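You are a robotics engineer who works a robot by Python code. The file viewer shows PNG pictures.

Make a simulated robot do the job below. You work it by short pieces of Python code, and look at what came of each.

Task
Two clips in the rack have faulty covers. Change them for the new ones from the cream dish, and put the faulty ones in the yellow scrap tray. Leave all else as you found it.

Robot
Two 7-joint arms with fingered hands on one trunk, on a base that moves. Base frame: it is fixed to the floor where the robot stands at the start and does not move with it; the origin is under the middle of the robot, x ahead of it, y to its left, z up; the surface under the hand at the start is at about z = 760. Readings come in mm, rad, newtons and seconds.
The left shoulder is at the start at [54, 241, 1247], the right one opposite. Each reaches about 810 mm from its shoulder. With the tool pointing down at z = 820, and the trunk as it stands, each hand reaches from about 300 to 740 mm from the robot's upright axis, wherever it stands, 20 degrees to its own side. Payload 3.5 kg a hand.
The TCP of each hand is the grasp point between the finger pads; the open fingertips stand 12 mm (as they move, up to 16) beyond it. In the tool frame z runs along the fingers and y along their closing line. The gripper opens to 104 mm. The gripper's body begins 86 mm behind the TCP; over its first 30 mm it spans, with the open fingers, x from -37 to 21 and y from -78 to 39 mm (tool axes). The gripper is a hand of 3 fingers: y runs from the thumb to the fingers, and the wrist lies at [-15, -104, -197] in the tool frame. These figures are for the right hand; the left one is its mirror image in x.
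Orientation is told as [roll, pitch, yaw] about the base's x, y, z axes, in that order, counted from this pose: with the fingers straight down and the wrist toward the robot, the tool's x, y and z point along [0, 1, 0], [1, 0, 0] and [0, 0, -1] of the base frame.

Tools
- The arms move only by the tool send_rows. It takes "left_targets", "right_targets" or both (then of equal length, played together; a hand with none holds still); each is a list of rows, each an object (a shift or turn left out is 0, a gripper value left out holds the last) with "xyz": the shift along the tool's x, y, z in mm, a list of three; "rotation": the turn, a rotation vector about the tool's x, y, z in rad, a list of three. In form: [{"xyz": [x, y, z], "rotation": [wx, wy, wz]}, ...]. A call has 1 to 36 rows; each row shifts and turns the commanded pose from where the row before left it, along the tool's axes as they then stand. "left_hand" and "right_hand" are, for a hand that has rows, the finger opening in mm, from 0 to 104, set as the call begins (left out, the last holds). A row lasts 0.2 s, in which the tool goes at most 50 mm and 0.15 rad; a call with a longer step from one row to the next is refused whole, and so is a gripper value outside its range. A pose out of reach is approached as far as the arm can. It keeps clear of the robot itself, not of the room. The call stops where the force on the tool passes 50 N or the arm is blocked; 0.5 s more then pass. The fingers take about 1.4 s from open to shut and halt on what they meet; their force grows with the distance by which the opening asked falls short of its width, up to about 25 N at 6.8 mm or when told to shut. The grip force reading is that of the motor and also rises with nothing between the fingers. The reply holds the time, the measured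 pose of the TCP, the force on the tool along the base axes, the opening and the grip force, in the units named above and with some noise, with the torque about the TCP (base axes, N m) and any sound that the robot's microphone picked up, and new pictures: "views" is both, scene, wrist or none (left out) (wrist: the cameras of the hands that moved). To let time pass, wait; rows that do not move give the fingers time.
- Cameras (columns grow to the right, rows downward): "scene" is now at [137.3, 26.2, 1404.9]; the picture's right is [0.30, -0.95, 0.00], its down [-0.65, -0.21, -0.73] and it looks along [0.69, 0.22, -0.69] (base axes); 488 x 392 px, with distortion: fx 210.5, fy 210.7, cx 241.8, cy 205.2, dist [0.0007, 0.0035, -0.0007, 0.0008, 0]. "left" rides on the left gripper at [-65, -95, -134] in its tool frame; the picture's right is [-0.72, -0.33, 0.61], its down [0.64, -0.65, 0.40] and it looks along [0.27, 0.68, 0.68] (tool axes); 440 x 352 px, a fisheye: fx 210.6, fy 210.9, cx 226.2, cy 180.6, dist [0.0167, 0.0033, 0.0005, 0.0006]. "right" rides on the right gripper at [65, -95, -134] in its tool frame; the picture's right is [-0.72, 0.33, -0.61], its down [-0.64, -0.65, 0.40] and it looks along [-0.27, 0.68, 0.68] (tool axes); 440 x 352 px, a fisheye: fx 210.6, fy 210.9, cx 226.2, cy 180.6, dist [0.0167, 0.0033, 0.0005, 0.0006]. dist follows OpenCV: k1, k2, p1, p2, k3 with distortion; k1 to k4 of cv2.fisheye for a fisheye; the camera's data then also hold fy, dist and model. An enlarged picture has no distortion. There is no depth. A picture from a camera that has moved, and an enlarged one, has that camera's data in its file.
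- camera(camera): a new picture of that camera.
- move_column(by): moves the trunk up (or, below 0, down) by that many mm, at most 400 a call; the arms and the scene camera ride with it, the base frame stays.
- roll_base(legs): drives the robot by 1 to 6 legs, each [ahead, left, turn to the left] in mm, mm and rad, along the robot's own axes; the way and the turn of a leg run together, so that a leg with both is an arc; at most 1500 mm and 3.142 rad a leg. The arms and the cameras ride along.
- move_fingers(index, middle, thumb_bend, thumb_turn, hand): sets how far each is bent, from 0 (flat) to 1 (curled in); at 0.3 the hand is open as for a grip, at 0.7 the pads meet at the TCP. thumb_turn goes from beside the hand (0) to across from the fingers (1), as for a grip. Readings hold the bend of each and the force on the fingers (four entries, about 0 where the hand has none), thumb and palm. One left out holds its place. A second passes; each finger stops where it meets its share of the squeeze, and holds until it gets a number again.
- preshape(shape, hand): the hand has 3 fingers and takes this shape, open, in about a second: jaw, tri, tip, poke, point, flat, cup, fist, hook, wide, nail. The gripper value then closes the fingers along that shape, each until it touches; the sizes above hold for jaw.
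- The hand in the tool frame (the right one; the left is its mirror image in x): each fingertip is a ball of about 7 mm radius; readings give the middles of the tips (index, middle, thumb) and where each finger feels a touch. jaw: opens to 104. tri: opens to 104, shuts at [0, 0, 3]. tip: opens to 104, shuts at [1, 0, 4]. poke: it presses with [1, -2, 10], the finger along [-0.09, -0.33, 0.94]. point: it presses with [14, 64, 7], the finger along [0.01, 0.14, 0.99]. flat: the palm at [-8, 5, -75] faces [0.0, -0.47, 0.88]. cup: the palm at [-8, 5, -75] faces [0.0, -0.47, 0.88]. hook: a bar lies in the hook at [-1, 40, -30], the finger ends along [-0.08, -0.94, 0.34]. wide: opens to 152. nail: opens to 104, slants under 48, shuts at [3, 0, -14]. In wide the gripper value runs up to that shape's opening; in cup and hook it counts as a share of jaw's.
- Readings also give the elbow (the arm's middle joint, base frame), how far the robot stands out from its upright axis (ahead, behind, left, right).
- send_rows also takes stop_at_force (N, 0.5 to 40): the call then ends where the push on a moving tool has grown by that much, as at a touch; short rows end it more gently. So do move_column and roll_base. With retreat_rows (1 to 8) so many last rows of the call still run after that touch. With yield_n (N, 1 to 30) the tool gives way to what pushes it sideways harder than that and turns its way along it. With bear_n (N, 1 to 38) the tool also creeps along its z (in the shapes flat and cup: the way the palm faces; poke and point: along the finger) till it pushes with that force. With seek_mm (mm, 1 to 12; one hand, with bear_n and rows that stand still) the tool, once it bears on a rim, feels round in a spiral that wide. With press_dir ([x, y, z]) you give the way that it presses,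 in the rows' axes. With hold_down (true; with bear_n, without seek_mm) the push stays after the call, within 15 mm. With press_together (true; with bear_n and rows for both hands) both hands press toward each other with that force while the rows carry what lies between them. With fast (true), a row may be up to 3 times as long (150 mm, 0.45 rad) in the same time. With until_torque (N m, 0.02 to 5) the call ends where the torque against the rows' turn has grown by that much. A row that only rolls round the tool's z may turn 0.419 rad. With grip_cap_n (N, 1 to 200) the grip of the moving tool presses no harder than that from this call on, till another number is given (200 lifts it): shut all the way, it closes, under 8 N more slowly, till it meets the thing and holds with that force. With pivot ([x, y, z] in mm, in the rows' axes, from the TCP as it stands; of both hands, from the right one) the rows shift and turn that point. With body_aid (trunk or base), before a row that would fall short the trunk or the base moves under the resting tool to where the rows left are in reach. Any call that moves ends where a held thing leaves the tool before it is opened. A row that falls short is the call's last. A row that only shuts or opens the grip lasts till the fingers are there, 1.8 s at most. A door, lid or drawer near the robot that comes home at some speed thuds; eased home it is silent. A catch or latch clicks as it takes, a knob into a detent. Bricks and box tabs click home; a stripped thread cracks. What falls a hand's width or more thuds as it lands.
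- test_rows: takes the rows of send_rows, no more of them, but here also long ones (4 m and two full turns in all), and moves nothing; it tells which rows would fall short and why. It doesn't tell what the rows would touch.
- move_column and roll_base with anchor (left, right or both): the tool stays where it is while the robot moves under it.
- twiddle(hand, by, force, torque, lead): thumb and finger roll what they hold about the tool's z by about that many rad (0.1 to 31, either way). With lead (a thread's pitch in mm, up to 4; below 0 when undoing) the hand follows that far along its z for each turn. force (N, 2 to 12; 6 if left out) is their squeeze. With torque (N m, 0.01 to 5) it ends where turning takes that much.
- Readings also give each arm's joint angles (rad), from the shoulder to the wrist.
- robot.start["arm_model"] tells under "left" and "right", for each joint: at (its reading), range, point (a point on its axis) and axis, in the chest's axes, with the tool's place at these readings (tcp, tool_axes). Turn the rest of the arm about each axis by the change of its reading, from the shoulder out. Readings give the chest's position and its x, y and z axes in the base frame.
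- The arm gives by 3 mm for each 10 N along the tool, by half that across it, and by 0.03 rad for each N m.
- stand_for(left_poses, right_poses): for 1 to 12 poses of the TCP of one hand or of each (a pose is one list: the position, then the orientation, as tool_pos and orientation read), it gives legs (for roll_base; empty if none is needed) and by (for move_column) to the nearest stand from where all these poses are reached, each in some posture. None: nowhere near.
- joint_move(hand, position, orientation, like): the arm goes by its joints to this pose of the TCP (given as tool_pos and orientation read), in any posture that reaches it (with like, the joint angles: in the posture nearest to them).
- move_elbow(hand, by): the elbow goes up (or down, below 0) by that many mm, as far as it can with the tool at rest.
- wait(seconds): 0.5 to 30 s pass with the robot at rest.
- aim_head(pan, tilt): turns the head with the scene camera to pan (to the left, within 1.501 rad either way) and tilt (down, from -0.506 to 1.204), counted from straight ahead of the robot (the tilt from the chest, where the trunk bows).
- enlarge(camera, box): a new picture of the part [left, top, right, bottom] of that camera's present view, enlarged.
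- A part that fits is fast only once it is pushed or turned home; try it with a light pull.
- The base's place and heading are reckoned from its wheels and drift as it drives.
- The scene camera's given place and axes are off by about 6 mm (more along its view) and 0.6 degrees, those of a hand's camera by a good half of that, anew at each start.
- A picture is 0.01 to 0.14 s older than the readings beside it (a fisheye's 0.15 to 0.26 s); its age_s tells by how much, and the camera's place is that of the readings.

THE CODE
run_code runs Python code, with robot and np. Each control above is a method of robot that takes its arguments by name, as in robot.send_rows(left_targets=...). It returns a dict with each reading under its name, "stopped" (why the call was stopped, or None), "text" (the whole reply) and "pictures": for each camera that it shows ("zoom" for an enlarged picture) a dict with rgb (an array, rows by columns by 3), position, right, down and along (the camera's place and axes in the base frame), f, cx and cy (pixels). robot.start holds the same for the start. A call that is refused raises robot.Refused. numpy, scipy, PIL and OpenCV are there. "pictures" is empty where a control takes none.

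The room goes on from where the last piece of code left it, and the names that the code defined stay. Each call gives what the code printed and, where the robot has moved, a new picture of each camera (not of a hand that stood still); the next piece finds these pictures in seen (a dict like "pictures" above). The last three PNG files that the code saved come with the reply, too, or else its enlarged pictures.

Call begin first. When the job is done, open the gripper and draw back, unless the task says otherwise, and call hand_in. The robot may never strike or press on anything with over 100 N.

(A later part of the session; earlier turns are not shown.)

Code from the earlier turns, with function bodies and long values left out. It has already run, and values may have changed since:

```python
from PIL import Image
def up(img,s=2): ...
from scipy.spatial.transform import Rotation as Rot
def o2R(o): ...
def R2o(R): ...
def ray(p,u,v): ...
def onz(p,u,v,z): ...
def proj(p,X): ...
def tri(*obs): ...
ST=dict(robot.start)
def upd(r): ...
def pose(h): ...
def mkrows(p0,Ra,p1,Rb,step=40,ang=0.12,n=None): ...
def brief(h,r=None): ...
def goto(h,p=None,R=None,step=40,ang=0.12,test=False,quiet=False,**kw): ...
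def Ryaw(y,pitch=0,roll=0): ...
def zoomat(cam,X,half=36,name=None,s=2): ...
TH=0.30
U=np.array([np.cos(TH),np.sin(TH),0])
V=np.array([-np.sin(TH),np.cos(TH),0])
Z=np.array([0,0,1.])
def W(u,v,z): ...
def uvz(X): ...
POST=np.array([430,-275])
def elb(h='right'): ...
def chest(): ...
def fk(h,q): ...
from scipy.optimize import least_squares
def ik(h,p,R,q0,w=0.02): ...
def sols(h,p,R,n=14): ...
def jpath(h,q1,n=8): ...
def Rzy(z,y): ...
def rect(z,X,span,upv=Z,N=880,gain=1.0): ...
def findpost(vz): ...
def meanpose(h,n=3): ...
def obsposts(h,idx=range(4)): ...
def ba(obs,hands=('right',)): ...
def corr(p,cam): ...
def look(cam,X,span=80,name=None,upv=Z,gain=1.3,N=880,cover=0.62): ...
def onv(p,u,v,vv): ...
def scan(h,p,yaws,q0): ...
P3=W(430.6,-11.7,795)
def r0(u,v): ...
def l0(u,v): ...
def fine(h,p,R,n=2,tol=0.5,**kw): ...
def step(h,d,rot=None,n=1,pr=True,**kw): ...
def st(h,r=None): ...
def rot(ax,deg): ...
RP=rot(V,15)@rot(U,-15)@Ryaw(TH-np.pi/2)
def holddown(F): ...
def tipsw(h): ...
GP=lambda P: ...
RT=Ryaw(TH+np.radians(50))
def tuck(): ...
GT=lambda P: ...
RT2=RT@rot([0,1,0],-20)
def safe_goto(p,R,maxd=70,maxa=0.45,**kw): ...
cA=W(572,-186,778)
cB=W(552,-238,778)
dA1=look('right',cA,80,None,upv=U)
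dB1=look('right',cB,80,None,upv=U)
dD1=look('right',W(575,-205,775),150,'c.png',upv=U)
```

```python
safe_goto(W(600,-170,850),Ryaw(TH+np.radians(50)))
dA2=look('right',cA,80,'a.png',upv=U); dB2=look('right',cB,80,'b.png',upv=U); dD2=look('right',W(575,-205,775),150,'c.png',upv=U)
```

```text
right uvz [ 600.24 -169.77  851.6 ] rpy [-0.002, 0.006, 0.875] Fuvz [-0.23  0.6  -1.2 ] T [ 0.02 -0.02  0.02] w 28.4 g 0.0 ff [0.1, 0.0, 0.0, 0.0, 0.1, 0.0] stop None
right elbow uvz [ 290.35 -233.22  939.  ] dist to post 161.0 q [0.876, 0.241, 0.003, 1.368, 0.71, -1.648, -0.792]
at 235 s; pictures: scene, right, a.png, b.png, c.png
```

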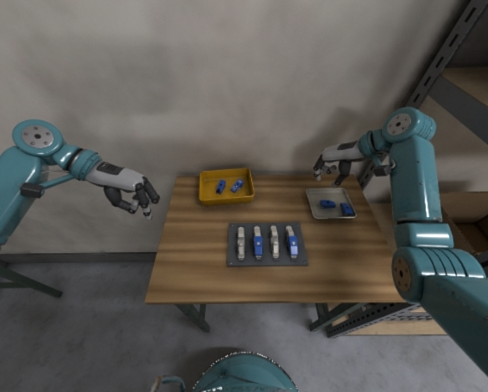

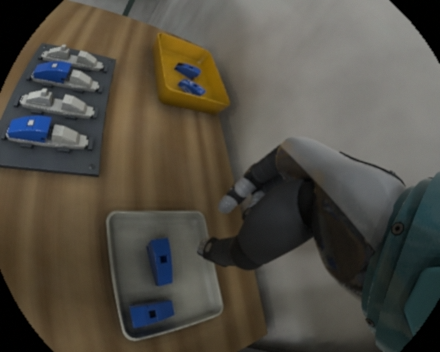

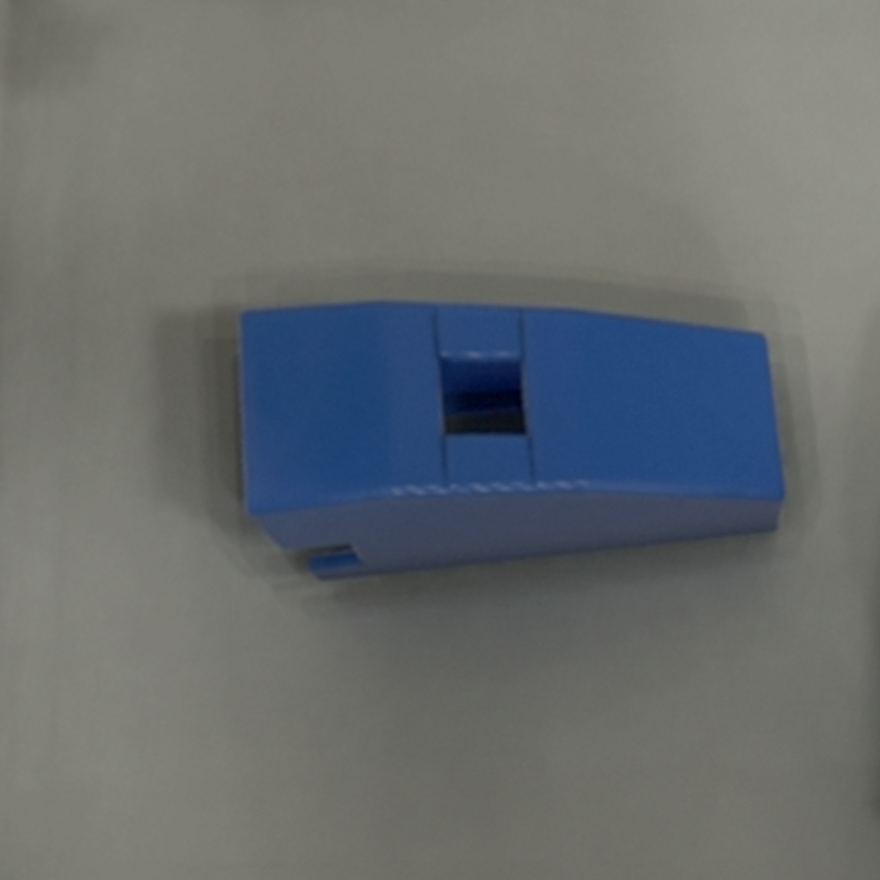

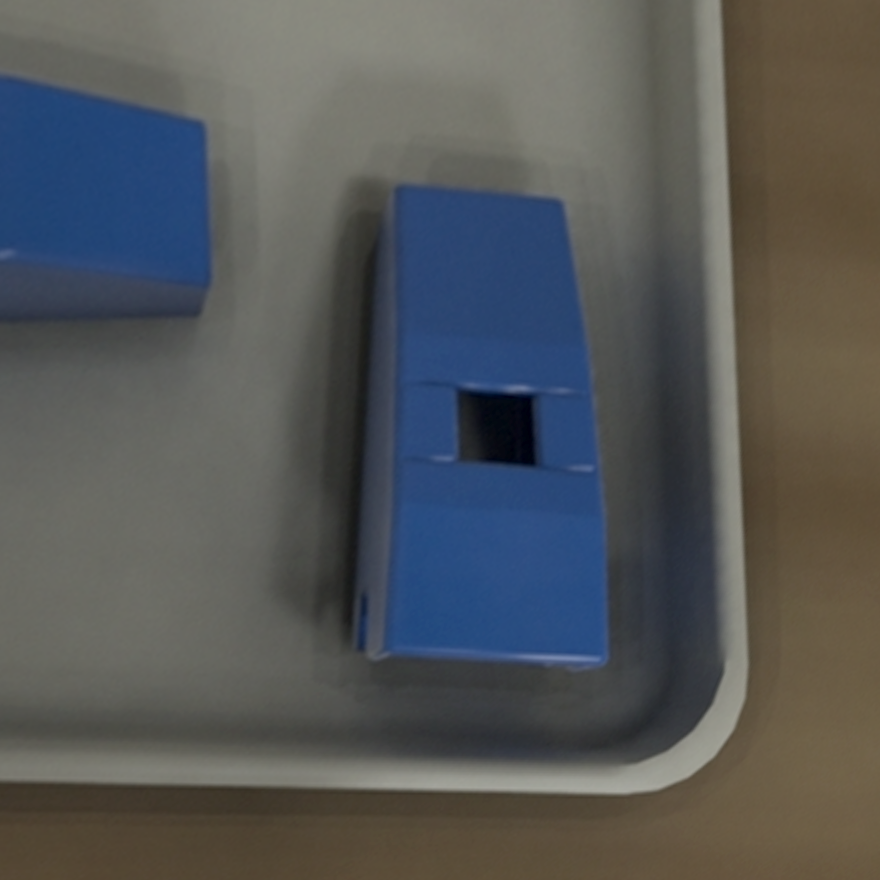

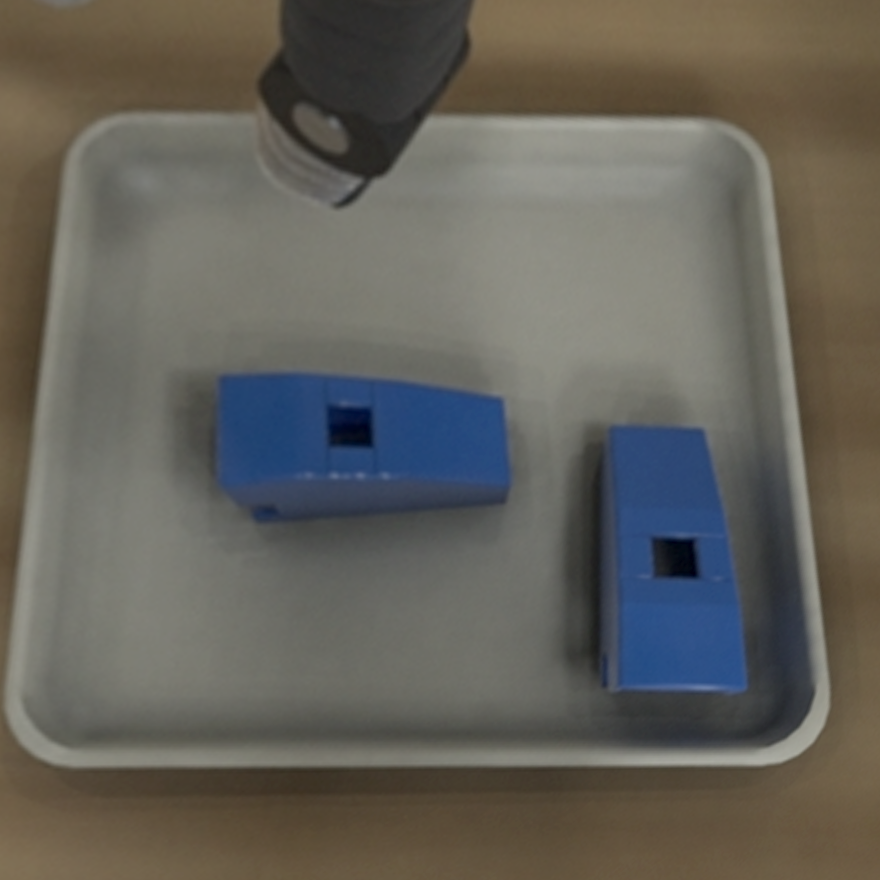

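```python
KP=dict(FR=(21.4,-10,0.7),FL=(21.4,10,0.7),RR=(-26.8,-8.5,-10.8),RL=(-26.8,8.5,-10.8),H=(0,0,-0.7),
        RRb=(-26.6,-8.6,-19.2),RLb=(-26.6,8.6,-19.2),FRb=(17.9,-9.8,-19.5),FLb=(17.9,9.8,-19.5),
        bRR=(-3.85,-9,-1.65),bRL=(-3.85,9,-1.65),bFR=(3.9,-9.2,0.3),bFL=(3.9,9.2,0.3),NR=(20.2,-9.8,-10),NL=(20.2,9.8,-10))
def fitcover(views,X0,yaw0,full=False,zfix=None):
    def Rof(x): return Rot.from_euler('z',x[3]).as_matrix()@(Rot.from_rotvec([x[4],x[5],0]).as_matrix() if full else np.eye(3))
    def f(x):
        res=[]
        for p,pts in views:
            for k,uv in pts.items():
                X=x[:3]+Rof(x)@np.array(KP[k]);o,d=ray(p,*uv);w=X-o;res+=list(w-d*(w@d))
        if zfix is not None: res.append((x[2]-zfix)*2)
        return np.array(res)
    s=least_squares(f,np.r_[X0,yaw0,[0,0] if full else []])
    print('cover at',uvz(s.x[:3]),'yaw rel deg %.1f'%np.degrees(s.x[3]-TH),('roll,pitch deg',np.degrees(s.x[4:])) if full else '','rms %.2f'%np.sqrt(np.mean(s.fun**2)*3))
    return s.x[:3],Rof(s.x),s.x[3]
XA,RA,yA=fitcover([(dA1,dict(FR=(250,311),FL=(259,530),RR=(760,341),RL=(776,512),H=(494,414))),(dA2,dict(FR=(240,312),FL=(249,515),RR=(766,334),RL=(785,497),H=(483,394),RLb=(777,529),FLb=(322,579)))],cA,TH+1.57)
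XB,RB,yB=fitcover([(dB1,dict(FR=(403,679),FL=(613,685),RR=(396,167),RL=(557,184),H=(508,443))),(dB2,dict(FR=(387,657),FL=(607,665),RR=(396,185),RL=(565,199),H=(497,427)))],cB,TH+3.14)
for a1,a2 in [((787,750),(812,742)),((28,755),(22,745)),((63,88),(82,130))]:
    X,e=tri((dD1,*a1),(dD2,*a2)); print(uvz(X),e)
for z in (776,780): print(z,uvz(onz(dB1,700,440,z)),uvz(onz(dB2,712,440,z)),uvz(onz(dB1,725,440,z)),uvz(onz(dB2,738,440,z)),'near rim',uvz(onz(dB1,400,795,z)),uvz(onz(dB2,400,790,z)))
```

```text
cover at [ 573.6  -190.43  784.29] yaw rel deg 93.7  rms 0.54
cover at [ 551.28 -242.25  785.05] yaw rel deg 178.8  rms 0.40
[ 523.62 -262.54  778.31] [0.04, 0.04]
[ 522.77 -141.57  778.69] [0.25, 0.25]
[ 632.33 -139.88  781.16] [0.19, 0.19]
776 [ 553.25 -264.65  776.  ] [ 553.96 -264.33  776.  ] [ 553.35 -267.24  776.  ] [ 554.09 -266.86  776.  ] near rim [ 520.01 -234.92  776.  ] [ 520.31 -234.84  776.  ]
780 [ 552.69 -262.87  780.  ] [ 552.71 -263.11  780.  ] [ 552.79 -265.41  780.  ] [ 552.84 -265.6   780.  ] near rim [ 520.1  -233.72  780.  ] [ 519.7  -234.18  780.  ]
at 235 s; pictures: none, as the robot has not moved
```

```python
q0=[0.45,0.2,-0.3,1.7,0,-1.3,0.2]
for nm,p in [('spot',W(440,-150,780)),('spot2',W(560,-60,780))]:
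    print(nm); scan('right',p,[0,-30,-45,-60,-90],q0); scan('right',p,[45,90,120,135],q0)
print('dishB'); scan('right',W(555,-222,780),[0,-45,-70,-91],q0);scan('right',W(555,-222,830),[0,-45,-70,-91],q0)
```

```text
spot
  yaw 0 err 0.000 elbow [  95. -234.  852.] q [ 0.14  0.26 -0.15  2.23  0.11 -1.51  0.26]
  yaw -30 err 0.000 elbow [ 104. -171.  843.] q [ 0.17  0.05 -0.23  2.19 -0.38 -1.67  0.62]
  yaw -45 err 0.000 elbow [ 115. -142.  845.] q [ 0.21 -0.04 -0.25  2.13 -0.58 -1.75  0.79]
  yaw -60 err 0.000 elbow [ 130. -116.  850.] q [ 0.26 -0.13 -0.25  2.04 -0.75 -1.84  0.96]
  yaw -90 err 0.000 elbow [168. -74. 869.] q [ 0.39 -0.28 -0.16  1.82 -0.99 -2.01  1.32]
  yaw 45 err 0.000 elbow [ 123. -308.  884.] q [ 0.25  0.52 -0.11  2.05  0.84 -1.41 -0.41]
  yaw 90 err 0.000 elbow [ 190. -310.  906.] q [ 0.51  0.53 -0.22  1.72  1.23 -1.69 -1.16]
  yaw 120 err 0.000 elbow [ 238. -297.  927.] q [ 0.71  0.5  -0.38  1.5   1.31 -1.92 -1.59]
  yaw 135 err 0.000 elbow [ 258. -290.  939.] q [ 0.81  0.48 -0.5   1.41  1.32 -2.01 -1.79]
spot2
  yaw 0 err 0.000 elbow [ 211. -163.  873.] q [ 0.54  0.03 -0.33  1.72 -0.05 -1.44  0.32]
  yaw -30 err 0.000 elbow [ 217. -116.  880.] q [ 0.57 -0.12 -0.35  1.62 -0.46 -1.59  0.78]
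  yaw -45 err 0.000 elbow [228. -94. 890.] q [ 0.61 -0.2  -0.34  1.51 -0.62 -1.67  1.  ]
  yaw -60 err 0.000 elbow [242. -74. 906.] q [ 0.68 -0.27 -0.3   1.37 -0.73 -1.76  1.22]
  yaw -90 err 0.000 elbow [283. -50. 951.] q [ 0.89 -0.37 -0.16  1.   -0.82 -1.92  1.72]
  yaw 45 err 0.000 elbow [ 240. -218.  895.] q [ 0.66  0.21 -0.31  1.57  0.63 -1.38 -0.44]
  yaw 90 err 0.000 elbow [ 301. -209.  945.] q [ 0.93  0.18 -0.33  1.1   1.   -1.62 -1.29]
  yaw 120 err 0.000 elbow [ 349. -175. 1010.] q [ 1.2   0.08 -0.44  0.58  1.02 -1.77 -1.88]
  yaw 135 err 0.059 elbow [ 368. -142. 1059.] q [ 1.38 -0.03 -0.5   0.2   0.96 -1.76 -2.24]
dishB
  yaw 0 err 0.000 elbow [ 189. -260.  881.] q [ 0.48  0.34 -0.07  1.75  0.3  -1.38  0.12]
  yaw -45 err 0.000 elbow [ 212. -190.  875.] q [ 0.54  0.1  -0.12  1.7  -0.34 -1.61  0.79]
  yaw -70 err 0.000 elbow [ 241. -158.  890.] q [ 0.65 -0.   -0.11  1.52 -0.59 -1.77  1.13]
  yaw -91 err 0.000 elbow [ 270. -138.  912.] q [ 0.77 -0.08 -0.06  1.31 -0.72 -1.89  1.43]
  yaw 0 err 0.000 elbow [ 208. -262.  891.] q [ 0.55  0.34 -0.05  1.84  0.32 -1.54  0.12]
  yaw -45 err 0.000 elbow [ 232. -200.  887.] q [ 0.62  0.14 -0.14  1.78 -0.31 -1.77  0.76]
  yaw -70 err 0.000 elbow [ 258. -168.  902.] q [ 0.72  0.03 -0.15  1.61 -0.56 -1.92  1.08]
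  yaw -91 err 0.000 elbow [ 283. -138.  923.] q [ 0.83 -0.08 -0.06  1.4  -0.75 -2.01  1.33]
at 235 s; pictures: none, as the robot has not moved
```

```python
def gp(X,Rc,Rh,du=-3.5,dz=-9.5): return X+Rc@np.array([du,0,dz])-Rh@np.array([-0.2,-0.5,3.7])
RhA=Ryaw(yA-np.pi/2)
safe_goto(gp(XA,RA,RhA)+60*Z,RhA)
r=upd(robot.move_column(by=90,anchor='both')); print(r['stopped'],ST['chest position']); elb(); elb('left')
goto('right',gp(XA,RA,RhA)+24*Z,RhA,right_hand=30,quiet=True)
fine('right',gp(XA,RA,RhA)+22*Z,RhA); print(tipsw('right'))
v1=look('right',XA-5*Z,80,'a.png'); s=look('scene',XA,110,'b.png')
```

```text
right uvz [ 575.45 -194.75  838.2 ] rpy [0.004, 0.0, 0.063] Fuvz [0.12 0.38 0.6 ] T [ 0.02 -0.01  0.01] w 28.4 g 0.1 ff [0.0, 0.0, 0.0, 0.0, 0.1, 0.0] stop None
right elbow uvz [ 229.11 -226.11  892.6 ] dist to post 192.0 q [0.62, 0.22, -0.024, 1.775, 0.257, -1.559, 0.012]
None [9.9, 85.2, 1238.2]
right elbow uvz [ 198.21 -218.74  974.6 ] dist to post 216.0 q [0.517, 0.201, -0.066, 1.48, 0.241, -1.237, -0.024]
left elbow uvz [ 232.93  483.98 1054.6 ] dist to post 879.0 q [0.771, 0.637, -0.55, 1.257, 1.74, -1.595, -1.169]
right err uvz [ 1.38 -0.61 -0.69] rot mrad [-0.39  5.99  0.85]
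[array([ 598.66, -193.51,  795.66]), array([ 572.66, -203.42,  846.22]), array([ 553.01, -195.68,  796.84])]
at 241 s; pictures: scene, right, a.png, b.png
```

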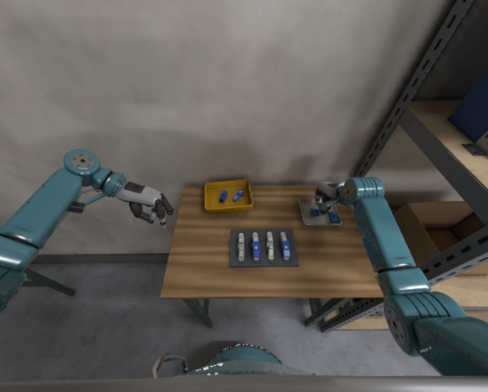

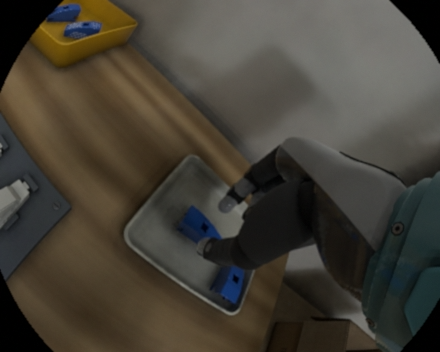

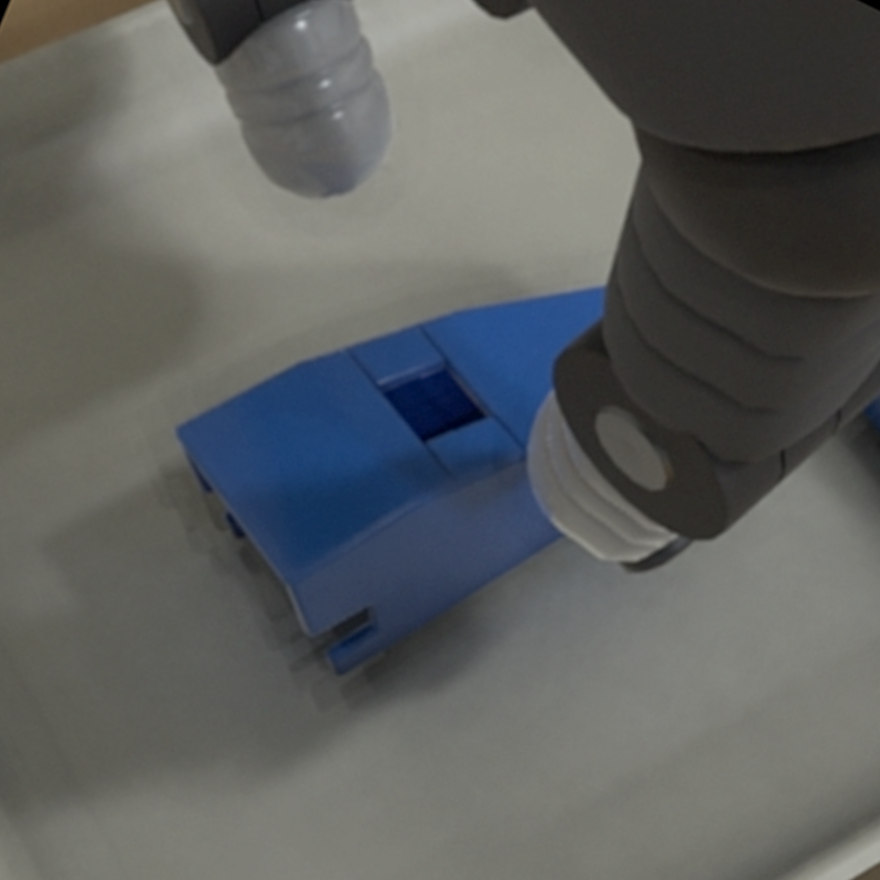

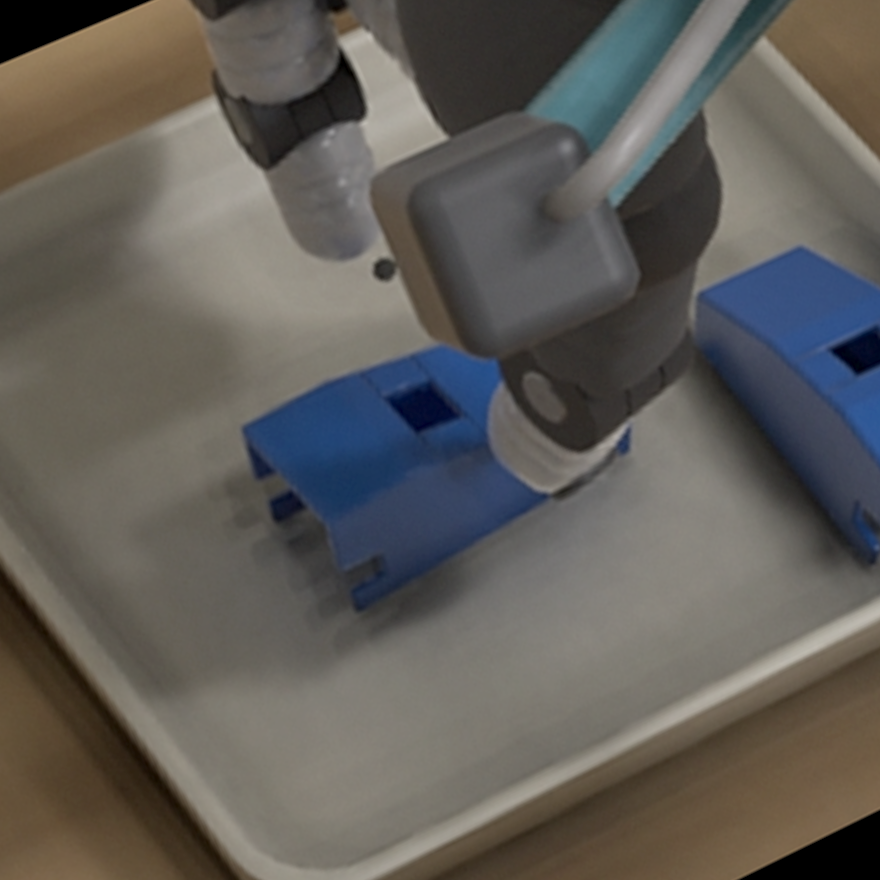

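```python
XA,RA,yA=fitcover([(v1,dict(FR=(176,431),FL=(291,589),H=(432,402),bFR=(347,347),bRR=(422,323),bFL=(450,480),FLb=(338,676),NL=(312,637)))],XA,yA,zfix=784.8)
p,_=pose('right'); tg=gp(XA,RA,RhA)
step('right',(tg-p)*[1,1,0]-10*Z,n=3,stop_at_force=3)
p,_=pose('right'); step('right',tg-p,n=4,stop_at_force=3); print(tipsw('right'))
r=step('right',[0,0,0],n=8,right_hand=0,grip_cap_n=12)
pA,RpA=pose('right'); ZPICK=pA[2]
step('right',12*Z,n=3); step('right',35*Z,n=3)
p,R=pose('right'); v2=look('right',p-3*Z,80,'a.png')
```

```text
cover at [ 574.56 -190.78  784.75] yaw rel deg 93.5  rms 0.53
right uvz [ 576.69 -193.78  790.2 ] rpy [-0.002, 0.004, 0.065] Fuvz [ 0.76 -0.24  0.2 ] T [0.01 0.01 0.01] w 28.4 g 0.1 ff [0.0, 0.1, 0.1, 0.0, 0.0, 0.0] stop None
right uvz [ 574.18 -193.11  778.5 ] rpy [-0.002, 0.004, 0.065] Fuvz [-0.13  0.25 -0.3 ] T [0.01 0.02 0.  ] w 28.4 g 0.1 ff [0.0, 0.0, 0.1, 0.0, 0.0, 0.0] stop None
[array([ 597.16, -192.32,  774.41]), array([ 571.04, -202.14,  824.93]), array([ 551.51, -194.49,  775.49])]
right uvz [ 574.15 -193.2   778.6 ] rpy [-0.002, 0.004, 0.065] Fuvz [ 0.07 -0.13  0.8 ] T [ 0.03 -0.02 -0.01] w 9.9 g 11.4 ff [12.4, 0.1, 0.0, 0.0, 12.3, 0.0] stop None
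    right_touch [[0.5, 8.7, 4.2], None, [0.6, -9.0, 3.5]]
right uvz [ 573.06 -194.02  791.9 ] rpy [-0.002, 0.004, 0.065] Fuvz [ 0.52 -0.68  0.4 ] T [-0.05 -0.02 -0.01] w 10.5 g 12.2 ff [12.7, 0.0, 0.0, 0.1, 12.8, 0.0] stop None
    right_touch [[0.8, 9.0, 4.1], None, [1.2, -9.0, 2.4]]
right uvz [ 573.15 -193.73  826.8 ] rpy [-0.002, 0.004, 0.065] Fuvz [ 0.02  0.41 -1.  ] T [-0.01 -0.01  0.04] w 10.5 g 12.2 ff [12.7, 0.0, 0.0, 0.1, 12.7, 0.0] stop None
    right_touch [[1.6, 8.5, 4.5], None, [0.8, -8.6, 3.4]]
at 248 s; pictures: scene, right, a.png
```

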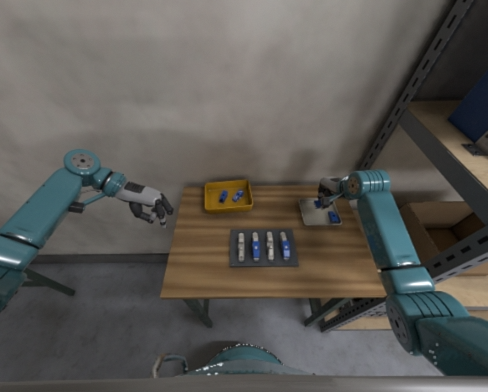

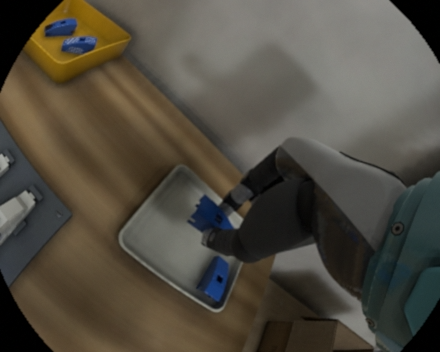

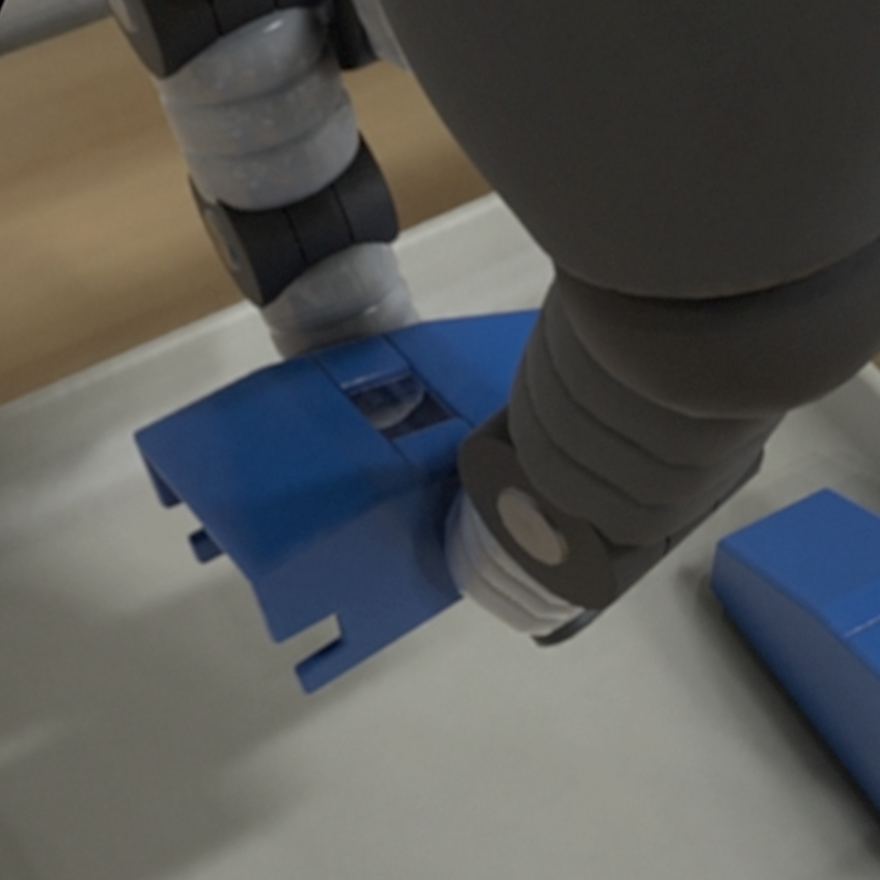

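```python
RS=Ryaw(TH-np.radians(52))
safe_goto(W(440,-160,820),RS)
step('right',-34*Z,n=4,stop_at_force=2)
r=step('right',-12*Z,n=12,stop_at_force=1.5)
pS,RS_=pose('right')
r=step('right',[0,0,0],n=6,right_hand=32)
r=step('right',45*Z,n=4)
yS=yA-np.radians(52)-(yA-np.pi/2-TH)
XS=pS+Rot.from_euler('z',yS).as_matrix()@np.array([3.5,0,5.8])
v1=look('right',XS-5*Z,80,'a.png')
```

```text
right uvz [ 439.29 -160.17  817.8 ] rpy [-0.01, 0.001, -0.906] Fuvz [-0.34 -0.42  0.1 ] T [ 0.    0.   -0.02] w 10.5 g 12.0 ff [12.8, 0.0, 0.0, 0.1, 12.8, 0.0] stop None
right elbow uvz [ 125.65 -211.37  946.7 ] dist to post 271.0 q [0.255, 0.197, -0.44, 1.876, -0.391, -1.763, 1.222]
right uvz [ 437.78 -159.29  782.8 ] rpy [-0.008, 0.001, -0.906] Fuvz [-0.32 -0.01  0.2 ] T [ 0.    0.   -0.04] w 10.5 g 11.7 ff [12.0, 0.1, 0.1, 0.0, 12.0, 0.1] stop None
    right_touch [[0.9, 8.8, 4.6], None, [1.4, -9.0, 2.6]]
right uvz [ 439.47 -158.55  776.5 ] rpy [-0.008, 0.001, -0.906] Fuvz [-0.39  0.43 -0.2 ] T [-0.02 -0.04  0.  ] w 10.4 g 12.1 ff [12.0, 0.1, 0.1, 0.0, 11.8, 0.0] stop stopped in row 11 (right hand): the force on the tool changed by as much as was asked; the commanded pose now lies on the row's line, as far along as the tool got
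    right_touch [[1.3, 8.9, 3.9], None, [0.5, -9.5, 2.5]]
right uvz [ 439.57 -160.26  775.2 ] rpy [-0.008, 0.001, -0.906] Fuvz [-0.37  0.85 -0.1 ] T [ 0.02 -0.02  0.01] w 31.7 g 0.1 ff [0.1, 0.0, 0.1, 0.0, 0.0, 0.0] stop None
right uvz [ 438.32 -159.56  819.7 ] rpy [-0.008, 0.001, -0.906] Fuvz [-0.96  0.3  -0.1 ] T [-0.01  0.    0.  ] w 31.7 g 0.1 ff [0.0, 0.0, 0.0, 0.0, 0.0, 0.1] stop None
at 259 s; pictures: scene, right, a.png
```

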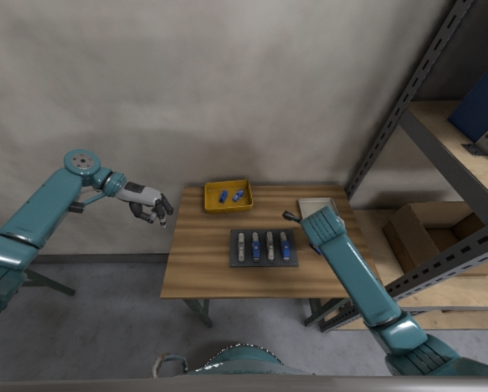

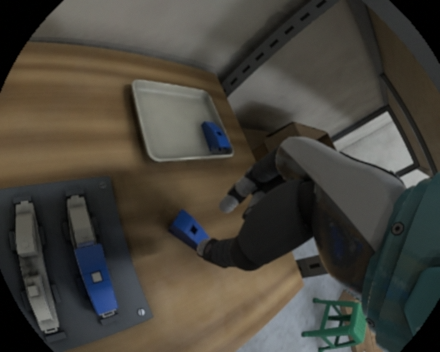

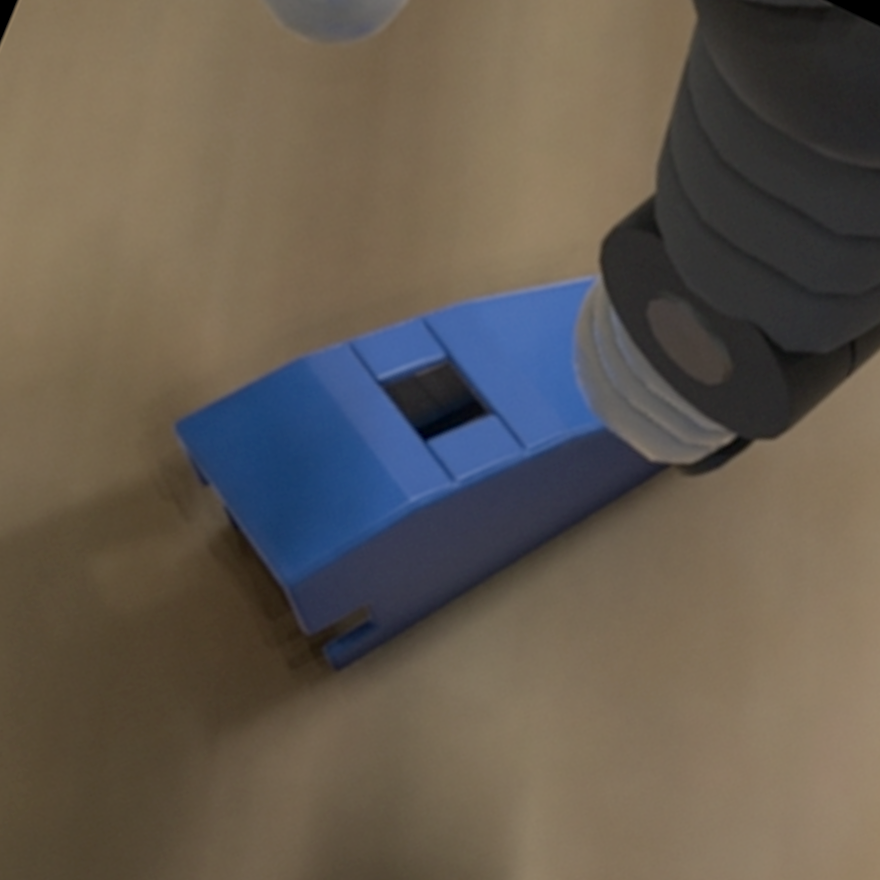

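```python
XS,RSc,yS=fitcover([(v1,dict(FR=(175,427),FL=(287,589),H=(436,399),bFR=(350,342),bRR=(425,317),bFL=(456,484),bRL=(528,454),FLb=(336,671),NL=(308,636)))],XS,yS,zfix=782.5)
vS1=(v1,dict(FR=(175,427),FL=(287,589),H=(436,399),bFR=(350,342),bRR=(425,317),bFL=(456,484),bRL=(528,454),FLb=(336,671),NL=(308,636)))
RhS=Ryaw(yS+np.pi/2)
safe_goto(W(440,-120,825),Ryaw(TH+0.5))
safe_goto(W(440,-130,825),RhS)
safe_goto(gp(XS,RSc,RhS)+26*Z,RhS)
v2=look('right',XS-5*Z,80,'a.png')
```

```text
cover at [ 442.42 -157.87  782.48] yaw rel deg 37.3  rms 0.33
right uvz [ 439.28 -120.6   824.7 ] rpy [-0.004, -0.002, 0.496] Fuvz [0.28 0.23 0.1 ] T [ 0.   -0.02 -0.02] w 31.7 g 0.0 ff [0.0, 0.1, 0.1, 0.0, 0.0, 0.0] stop None
right elbow uvz [ 127.4  -348.83 1012.2 ] dist to post 206.0 q [0.335, 0.724, -0.611, 1.965, 0.578, -1.052, 0.243]
STOP stopped in row 4 (right hand): the arm was blocked (forearm on something outside); the commanded pose is now the measured one
right uvz [ 439.99 -124.38  824.7 ] rpy [-0.002, -0.007, 1.284] Fuvz [ 0.38  0.2  -0.6 ] T [-0.02  0.03 -0.01] w 31.7 g 0.1 ff [0.0, 0.0, 0.1, 0.0, 0.0, 0.0] stop stopped in row 4 (right hand): the arm was blocked (forearm on something outside); the commanded pose is now the measured one
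right elbow uvz [ 176.99 -361.45 1048.6 ] dist to post 155.0 q [0.604, 0.789, -0.771, 1.66, 1.363, -1.061, -0.838]
STOP stopped in row 3 (right hand): the arm was blocked (forearm on something outside); the commanded pose is now the measured one
right uvz [ 423.72 -120.81  818.8 ] rpy [-0.001, 0.0, 1.395] Fuvz [-0.83  0.36 -0.2 ] T [ 0.   -0.02  0.04] w 31.7 g 0.0 ff [0.0, 0.0, 0.0, 0.0, 0.0, 0.1] stop stopped in row 3 (right hand): the arm was blocked (forearm on something outside); the commanded pose is now the measured one
right elbow uvz [ 173.2  -361.53 1046.  ] dist to post 159.0 q [0.607, 0.784, -0.789, 1.655, 1.405, -1.103, -0.946]
at 267 s; hardest press of base, trunk or arm so far: 66 N; pictures: scene, right, a.png
```

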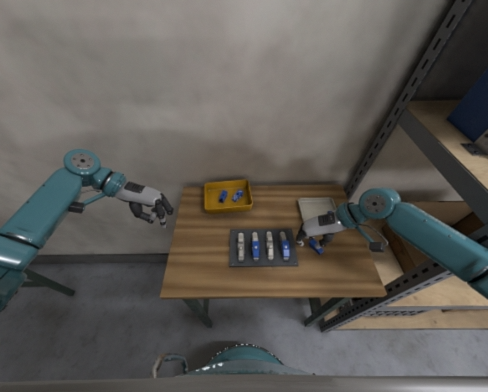

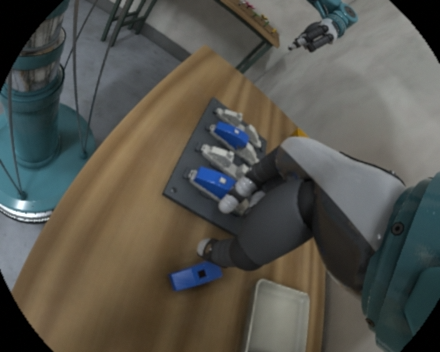

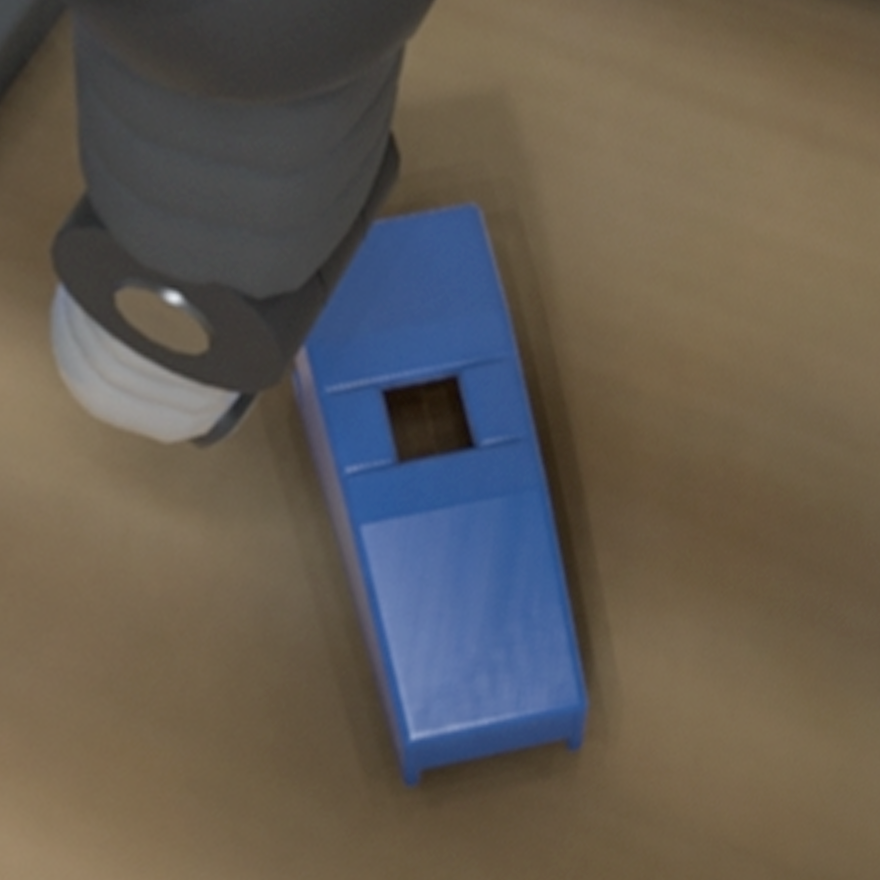

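```python
def armdist(q=None):
    q=ST['right_joint angles'] if q is None else q
    p,R,pts=fk('right',q)
    chain=[pts[1],pts[3],pts[4],pts[5],pts[6]]
    best=1e9
    for a,b in zip(chain[:-1],chain[1:]):
        for s in np.linspace(0,1,12):
            X=a+(b-a)*s; d=np.linalg.norm(X[:2]-POST)
            if d<best: best=d;bx=X
    return best,uvz(bx)
print(armdist(),[uvz(x).round() for x in fk('right',ST['right_joint angles'])[2]])
r=upd(robot.move_elbow(hand='right',by=-70)); print(r['stopped']); elb(); print(armdist())
r=upd(robot.aim_head(pan=-0.9,tilt=0.6)); S6=r['pictures']['scene']; up(S6['rgb']).save('a.png')
r=upd(robot.aim_head(pan=0,tilt=0.9))
```

```text
(np.float64(85.42388135281297), array([ 277.55, -322.  , 1025.47])) [array([  52.,  -95., 1238.]), array([  51., -162., 1238.]), array([  82., -226., 1182.]), array([ 177., -362., 1048.]), array([ 263., -331., 1026.]), array([ 421., -227., 1018.]), array([ 427., -195.,  974.])]
None
right elbow uvz [ 147.46 -285.01  979.3 ] dist to post 210.0 q [0.368, 0.438, -0.248, 1.651, 1.075, -1.506, -1.089]
(np.float64(133.75117787842433), array([ 290.99, -261.71,  985.65]))
at 272 s; hardest press of base, trunk or arm so far: 66 N; pictures: scene, a.png
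```

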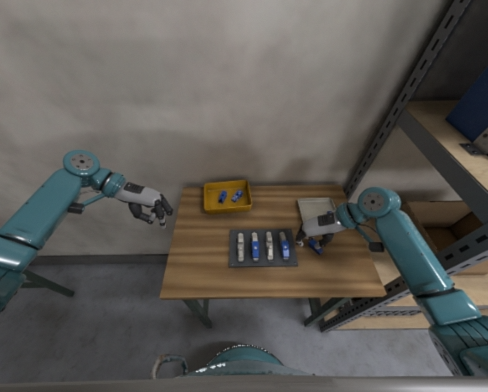

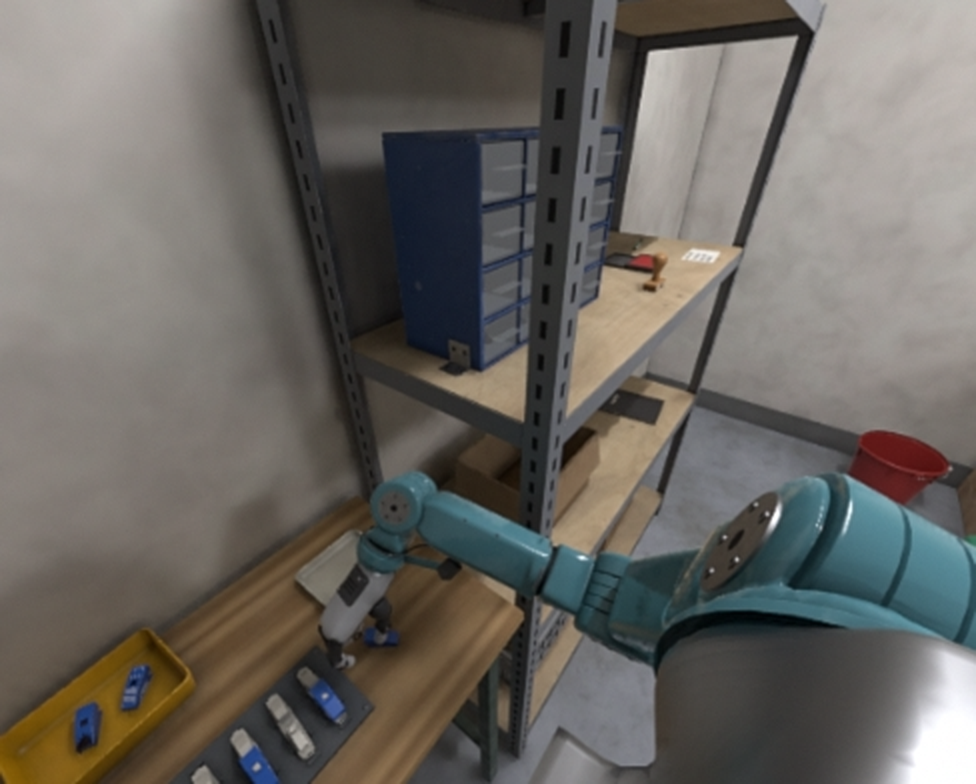

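```python
step('right',30*Z,n=2)
r=upd(robot.roll_base(legs=[[0,90,0]])); print(r['stopped'],ST['robot x, y, heading']); print(armdist())
class Halt(Exception): pass
def safe_goto(p,R,maxd=45,maxa=0.3,**kw):
    p0,Ra=pose('right');p=np.array(p,float)
    rv=Rot.from_matrix(Ra.T@R).as_rotvec()
    n=int(max(1,np.ceil(np.linalg.norm(p-p0)/maxd),np.ceil(np.linalg.norm(rv)/maxa)));mn=1e9
    for i in range(1,n+1):
        pi,Ri=p0+(p-p0)*i/n,Ra@Rot.from_rotvec(rv*i/n).as_matrix()
        def pred(): return armdist(ik('right',pi,Ri,np.array(ST['right_joint angles']),w=0.01)[0])[0]
        if min(armdist()[0],pred())<145:
            upd(robot.move_elbow(hand='right',by=-60))
            if min(armdist()[0],pred())<118: raise Halt('arm near post %s'%(armdist(),))
        r=goto('right',pi,Ri,quiet=True,**kw); mn=min(mn,armdist()[0])
        if r['stopped']: raise Halt(r['stopped'])
    st('right'); print('   min dist to post %.0f'%mn,'q',ST['right_joint angles'])
safe_goto(W(435,-90,835),RhS)
safe_goto(gp(XS,RSc,RhS)+28*Z,RhS)
v2=look('right',XS-5*Z,80,'a.png')
```

```text
right uvz [ 423.4  -121.87  849.3 ] rpy [-0.001, 0.0, 1.393] Fuvz [ 0.42 -0.34  0.6 ] T [0.   0.   0.02] w 31.7 g 0.1 ff [0.0, 0.0, 0.1, 0.0, 0.1, 0.1] stop None
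None [-52.5, 159.9, 0.291]
(np.float64(219.66240510735713), array([ 264.02, -180.12,  991.68]))
right uvz [433.61 -89.85 835.1 ] rpy [0.0, 0.0, 2.224] Fuvz [ 0.34  0.42 -0.5 ] T [-0.02  0.03 -0.01] w 31.7 g 0.0 ff [0.0, 0.0, 0.0, 0.1, 0.0, 0.1] stop None
   min dist to post 177 q [0.782, 0.55, -0.609, 1.199, 1.377, -1.826, -1.88]
right uvz [ 438.81 -158.66  804.2 ] rpy [-0.001, 0.0, 2.224] Fuvz [-0.03  1.26 -0.6 ] T [-0.   -0.04  0.04] w 31.7 g 0.1 ff [0.0, 0.0, 0.1, 0.0, 0.1, 0.0] stop None
   min dist to post 149 q [0.827, 0.581, -0.616, 0.927, 1.346, -1.808, -2.15]
at 278 s; hardest press of base, trunk or arm so far: 66 N; pictures: scene, right, left, a.png
```

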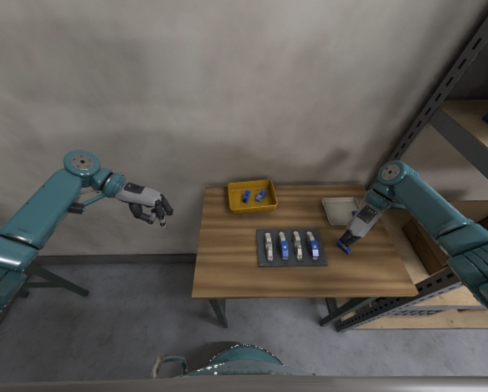

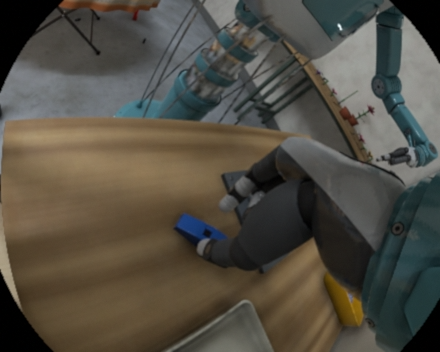

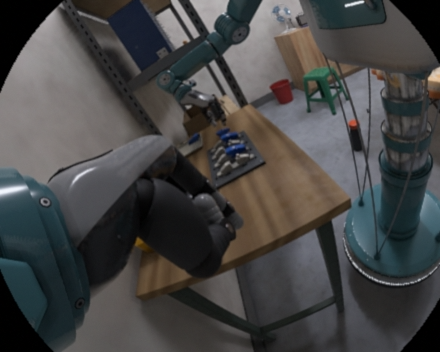

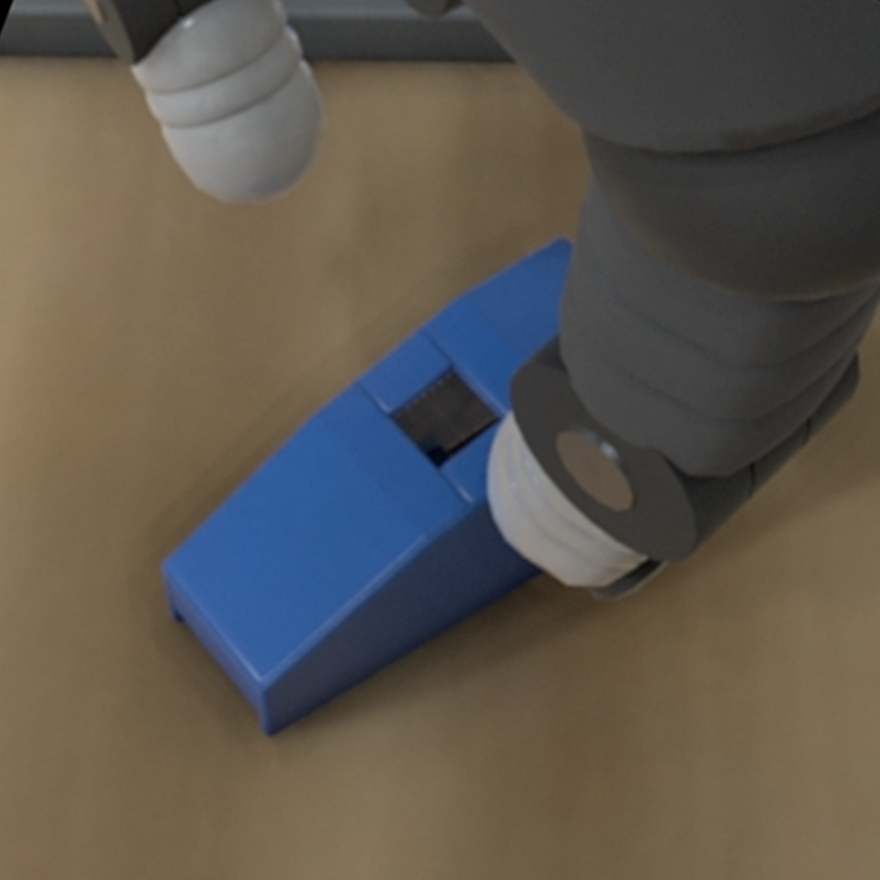

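```python
XS,RSc,yS=fitcover([(v2,dict(FL=(565,235),RL=(161,568),RR=(264,690),RRb=(272,737),H=(446,415),bRL=(357,383),bFL=(420,329),bRR=(472,509)))],XS,yS,zfix=782.5)
RhS=Ryaw(yS+np.pi/2)
tg=gp(XS,RSc,RhS,dz=-8.5)
goto('right',tg+14*Z,RhS,step=8,quiet=True,stop_at_force=3)
p,_=pose('right'); step('right',tg-p,n=5,stop_at_force=3); print(tipsw('right'),uvz(tg))
r=step('right',[0,0,0],n=8,right_hand=0,grip_cap_n=16)
step('right',12*Z,n=3); step('right',40*Z,n=3)
p,R=pose('right'); v2=look('right',p-3*Z,70,'a.png')
```

```text
cover at [ 443.27 -158.34  782.41] yaw rel deg 37.4  rms 0.47
right uvz [ 440.59 -160.68  777.  ] rpy [0.0, 0.0, 2.222] Fuvz [-0.13 -0.07  0.2 ] T [ 0.03 -0.02 -0.01] w 31.7 g 0.2 ff [0.0, 0.0, 0.0, 0.0, 0.0, 0.0] stop None
[array([ 426.71, -142.47,  773.6 ]), array([ 450.04, -159.39,  825.3 ]), array([ 455.21, -180.85,  774.  ])] [ 440.03 -160.19  777.61]
right uvz [ 440.53 -160.56  777.1 ] rpy [0.0, 0.0, 2.222] Fuvz [0.09 0.29 0.2 ] T [-0.03  0.02  0.01] w 15.9 g 16.3 ff [13.3, 0.0, 0.0, 0.0, 13.2, 0.0] stop None
    right_touch [[-0.8, 9.9, 3.3], None, [-0.1, -9.0, 2.5]]
right uvz [ 440.38 -159.36  791.1 ] rpy [0.0, 0.002, 2.222] Fuvz [1.45 0.28 0.  ] T [ 0.01 -0.03 -0.02] w 15.9 g 16.0 ff [13.4, 0.1, 0.0, 0.0, 13.3, 0.1] stop None
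    right_touch [[0.4, 9.7, 2.5], None, [-0.1, -8.8, 2.4]]
right uvz [ 439.24 -159.63  830.1 ] rpy [0.0, 0.002, 2.224] Fuvz [-0.22 -0.04 -0.4 ] T [-0.03  0.03  0.02] w 15.9 g 16.1 ff [13.4, 0.0, 0.1, 0.0, 13.3, 0.0] stop None
    right_touch [[0.7, 10.3, 2.8], None, [-0.1, -9.1, 2.3]]
at 285 s; hardest press of base, trunk or arm so far: 66 N; pictures: scene, right, a.png
```

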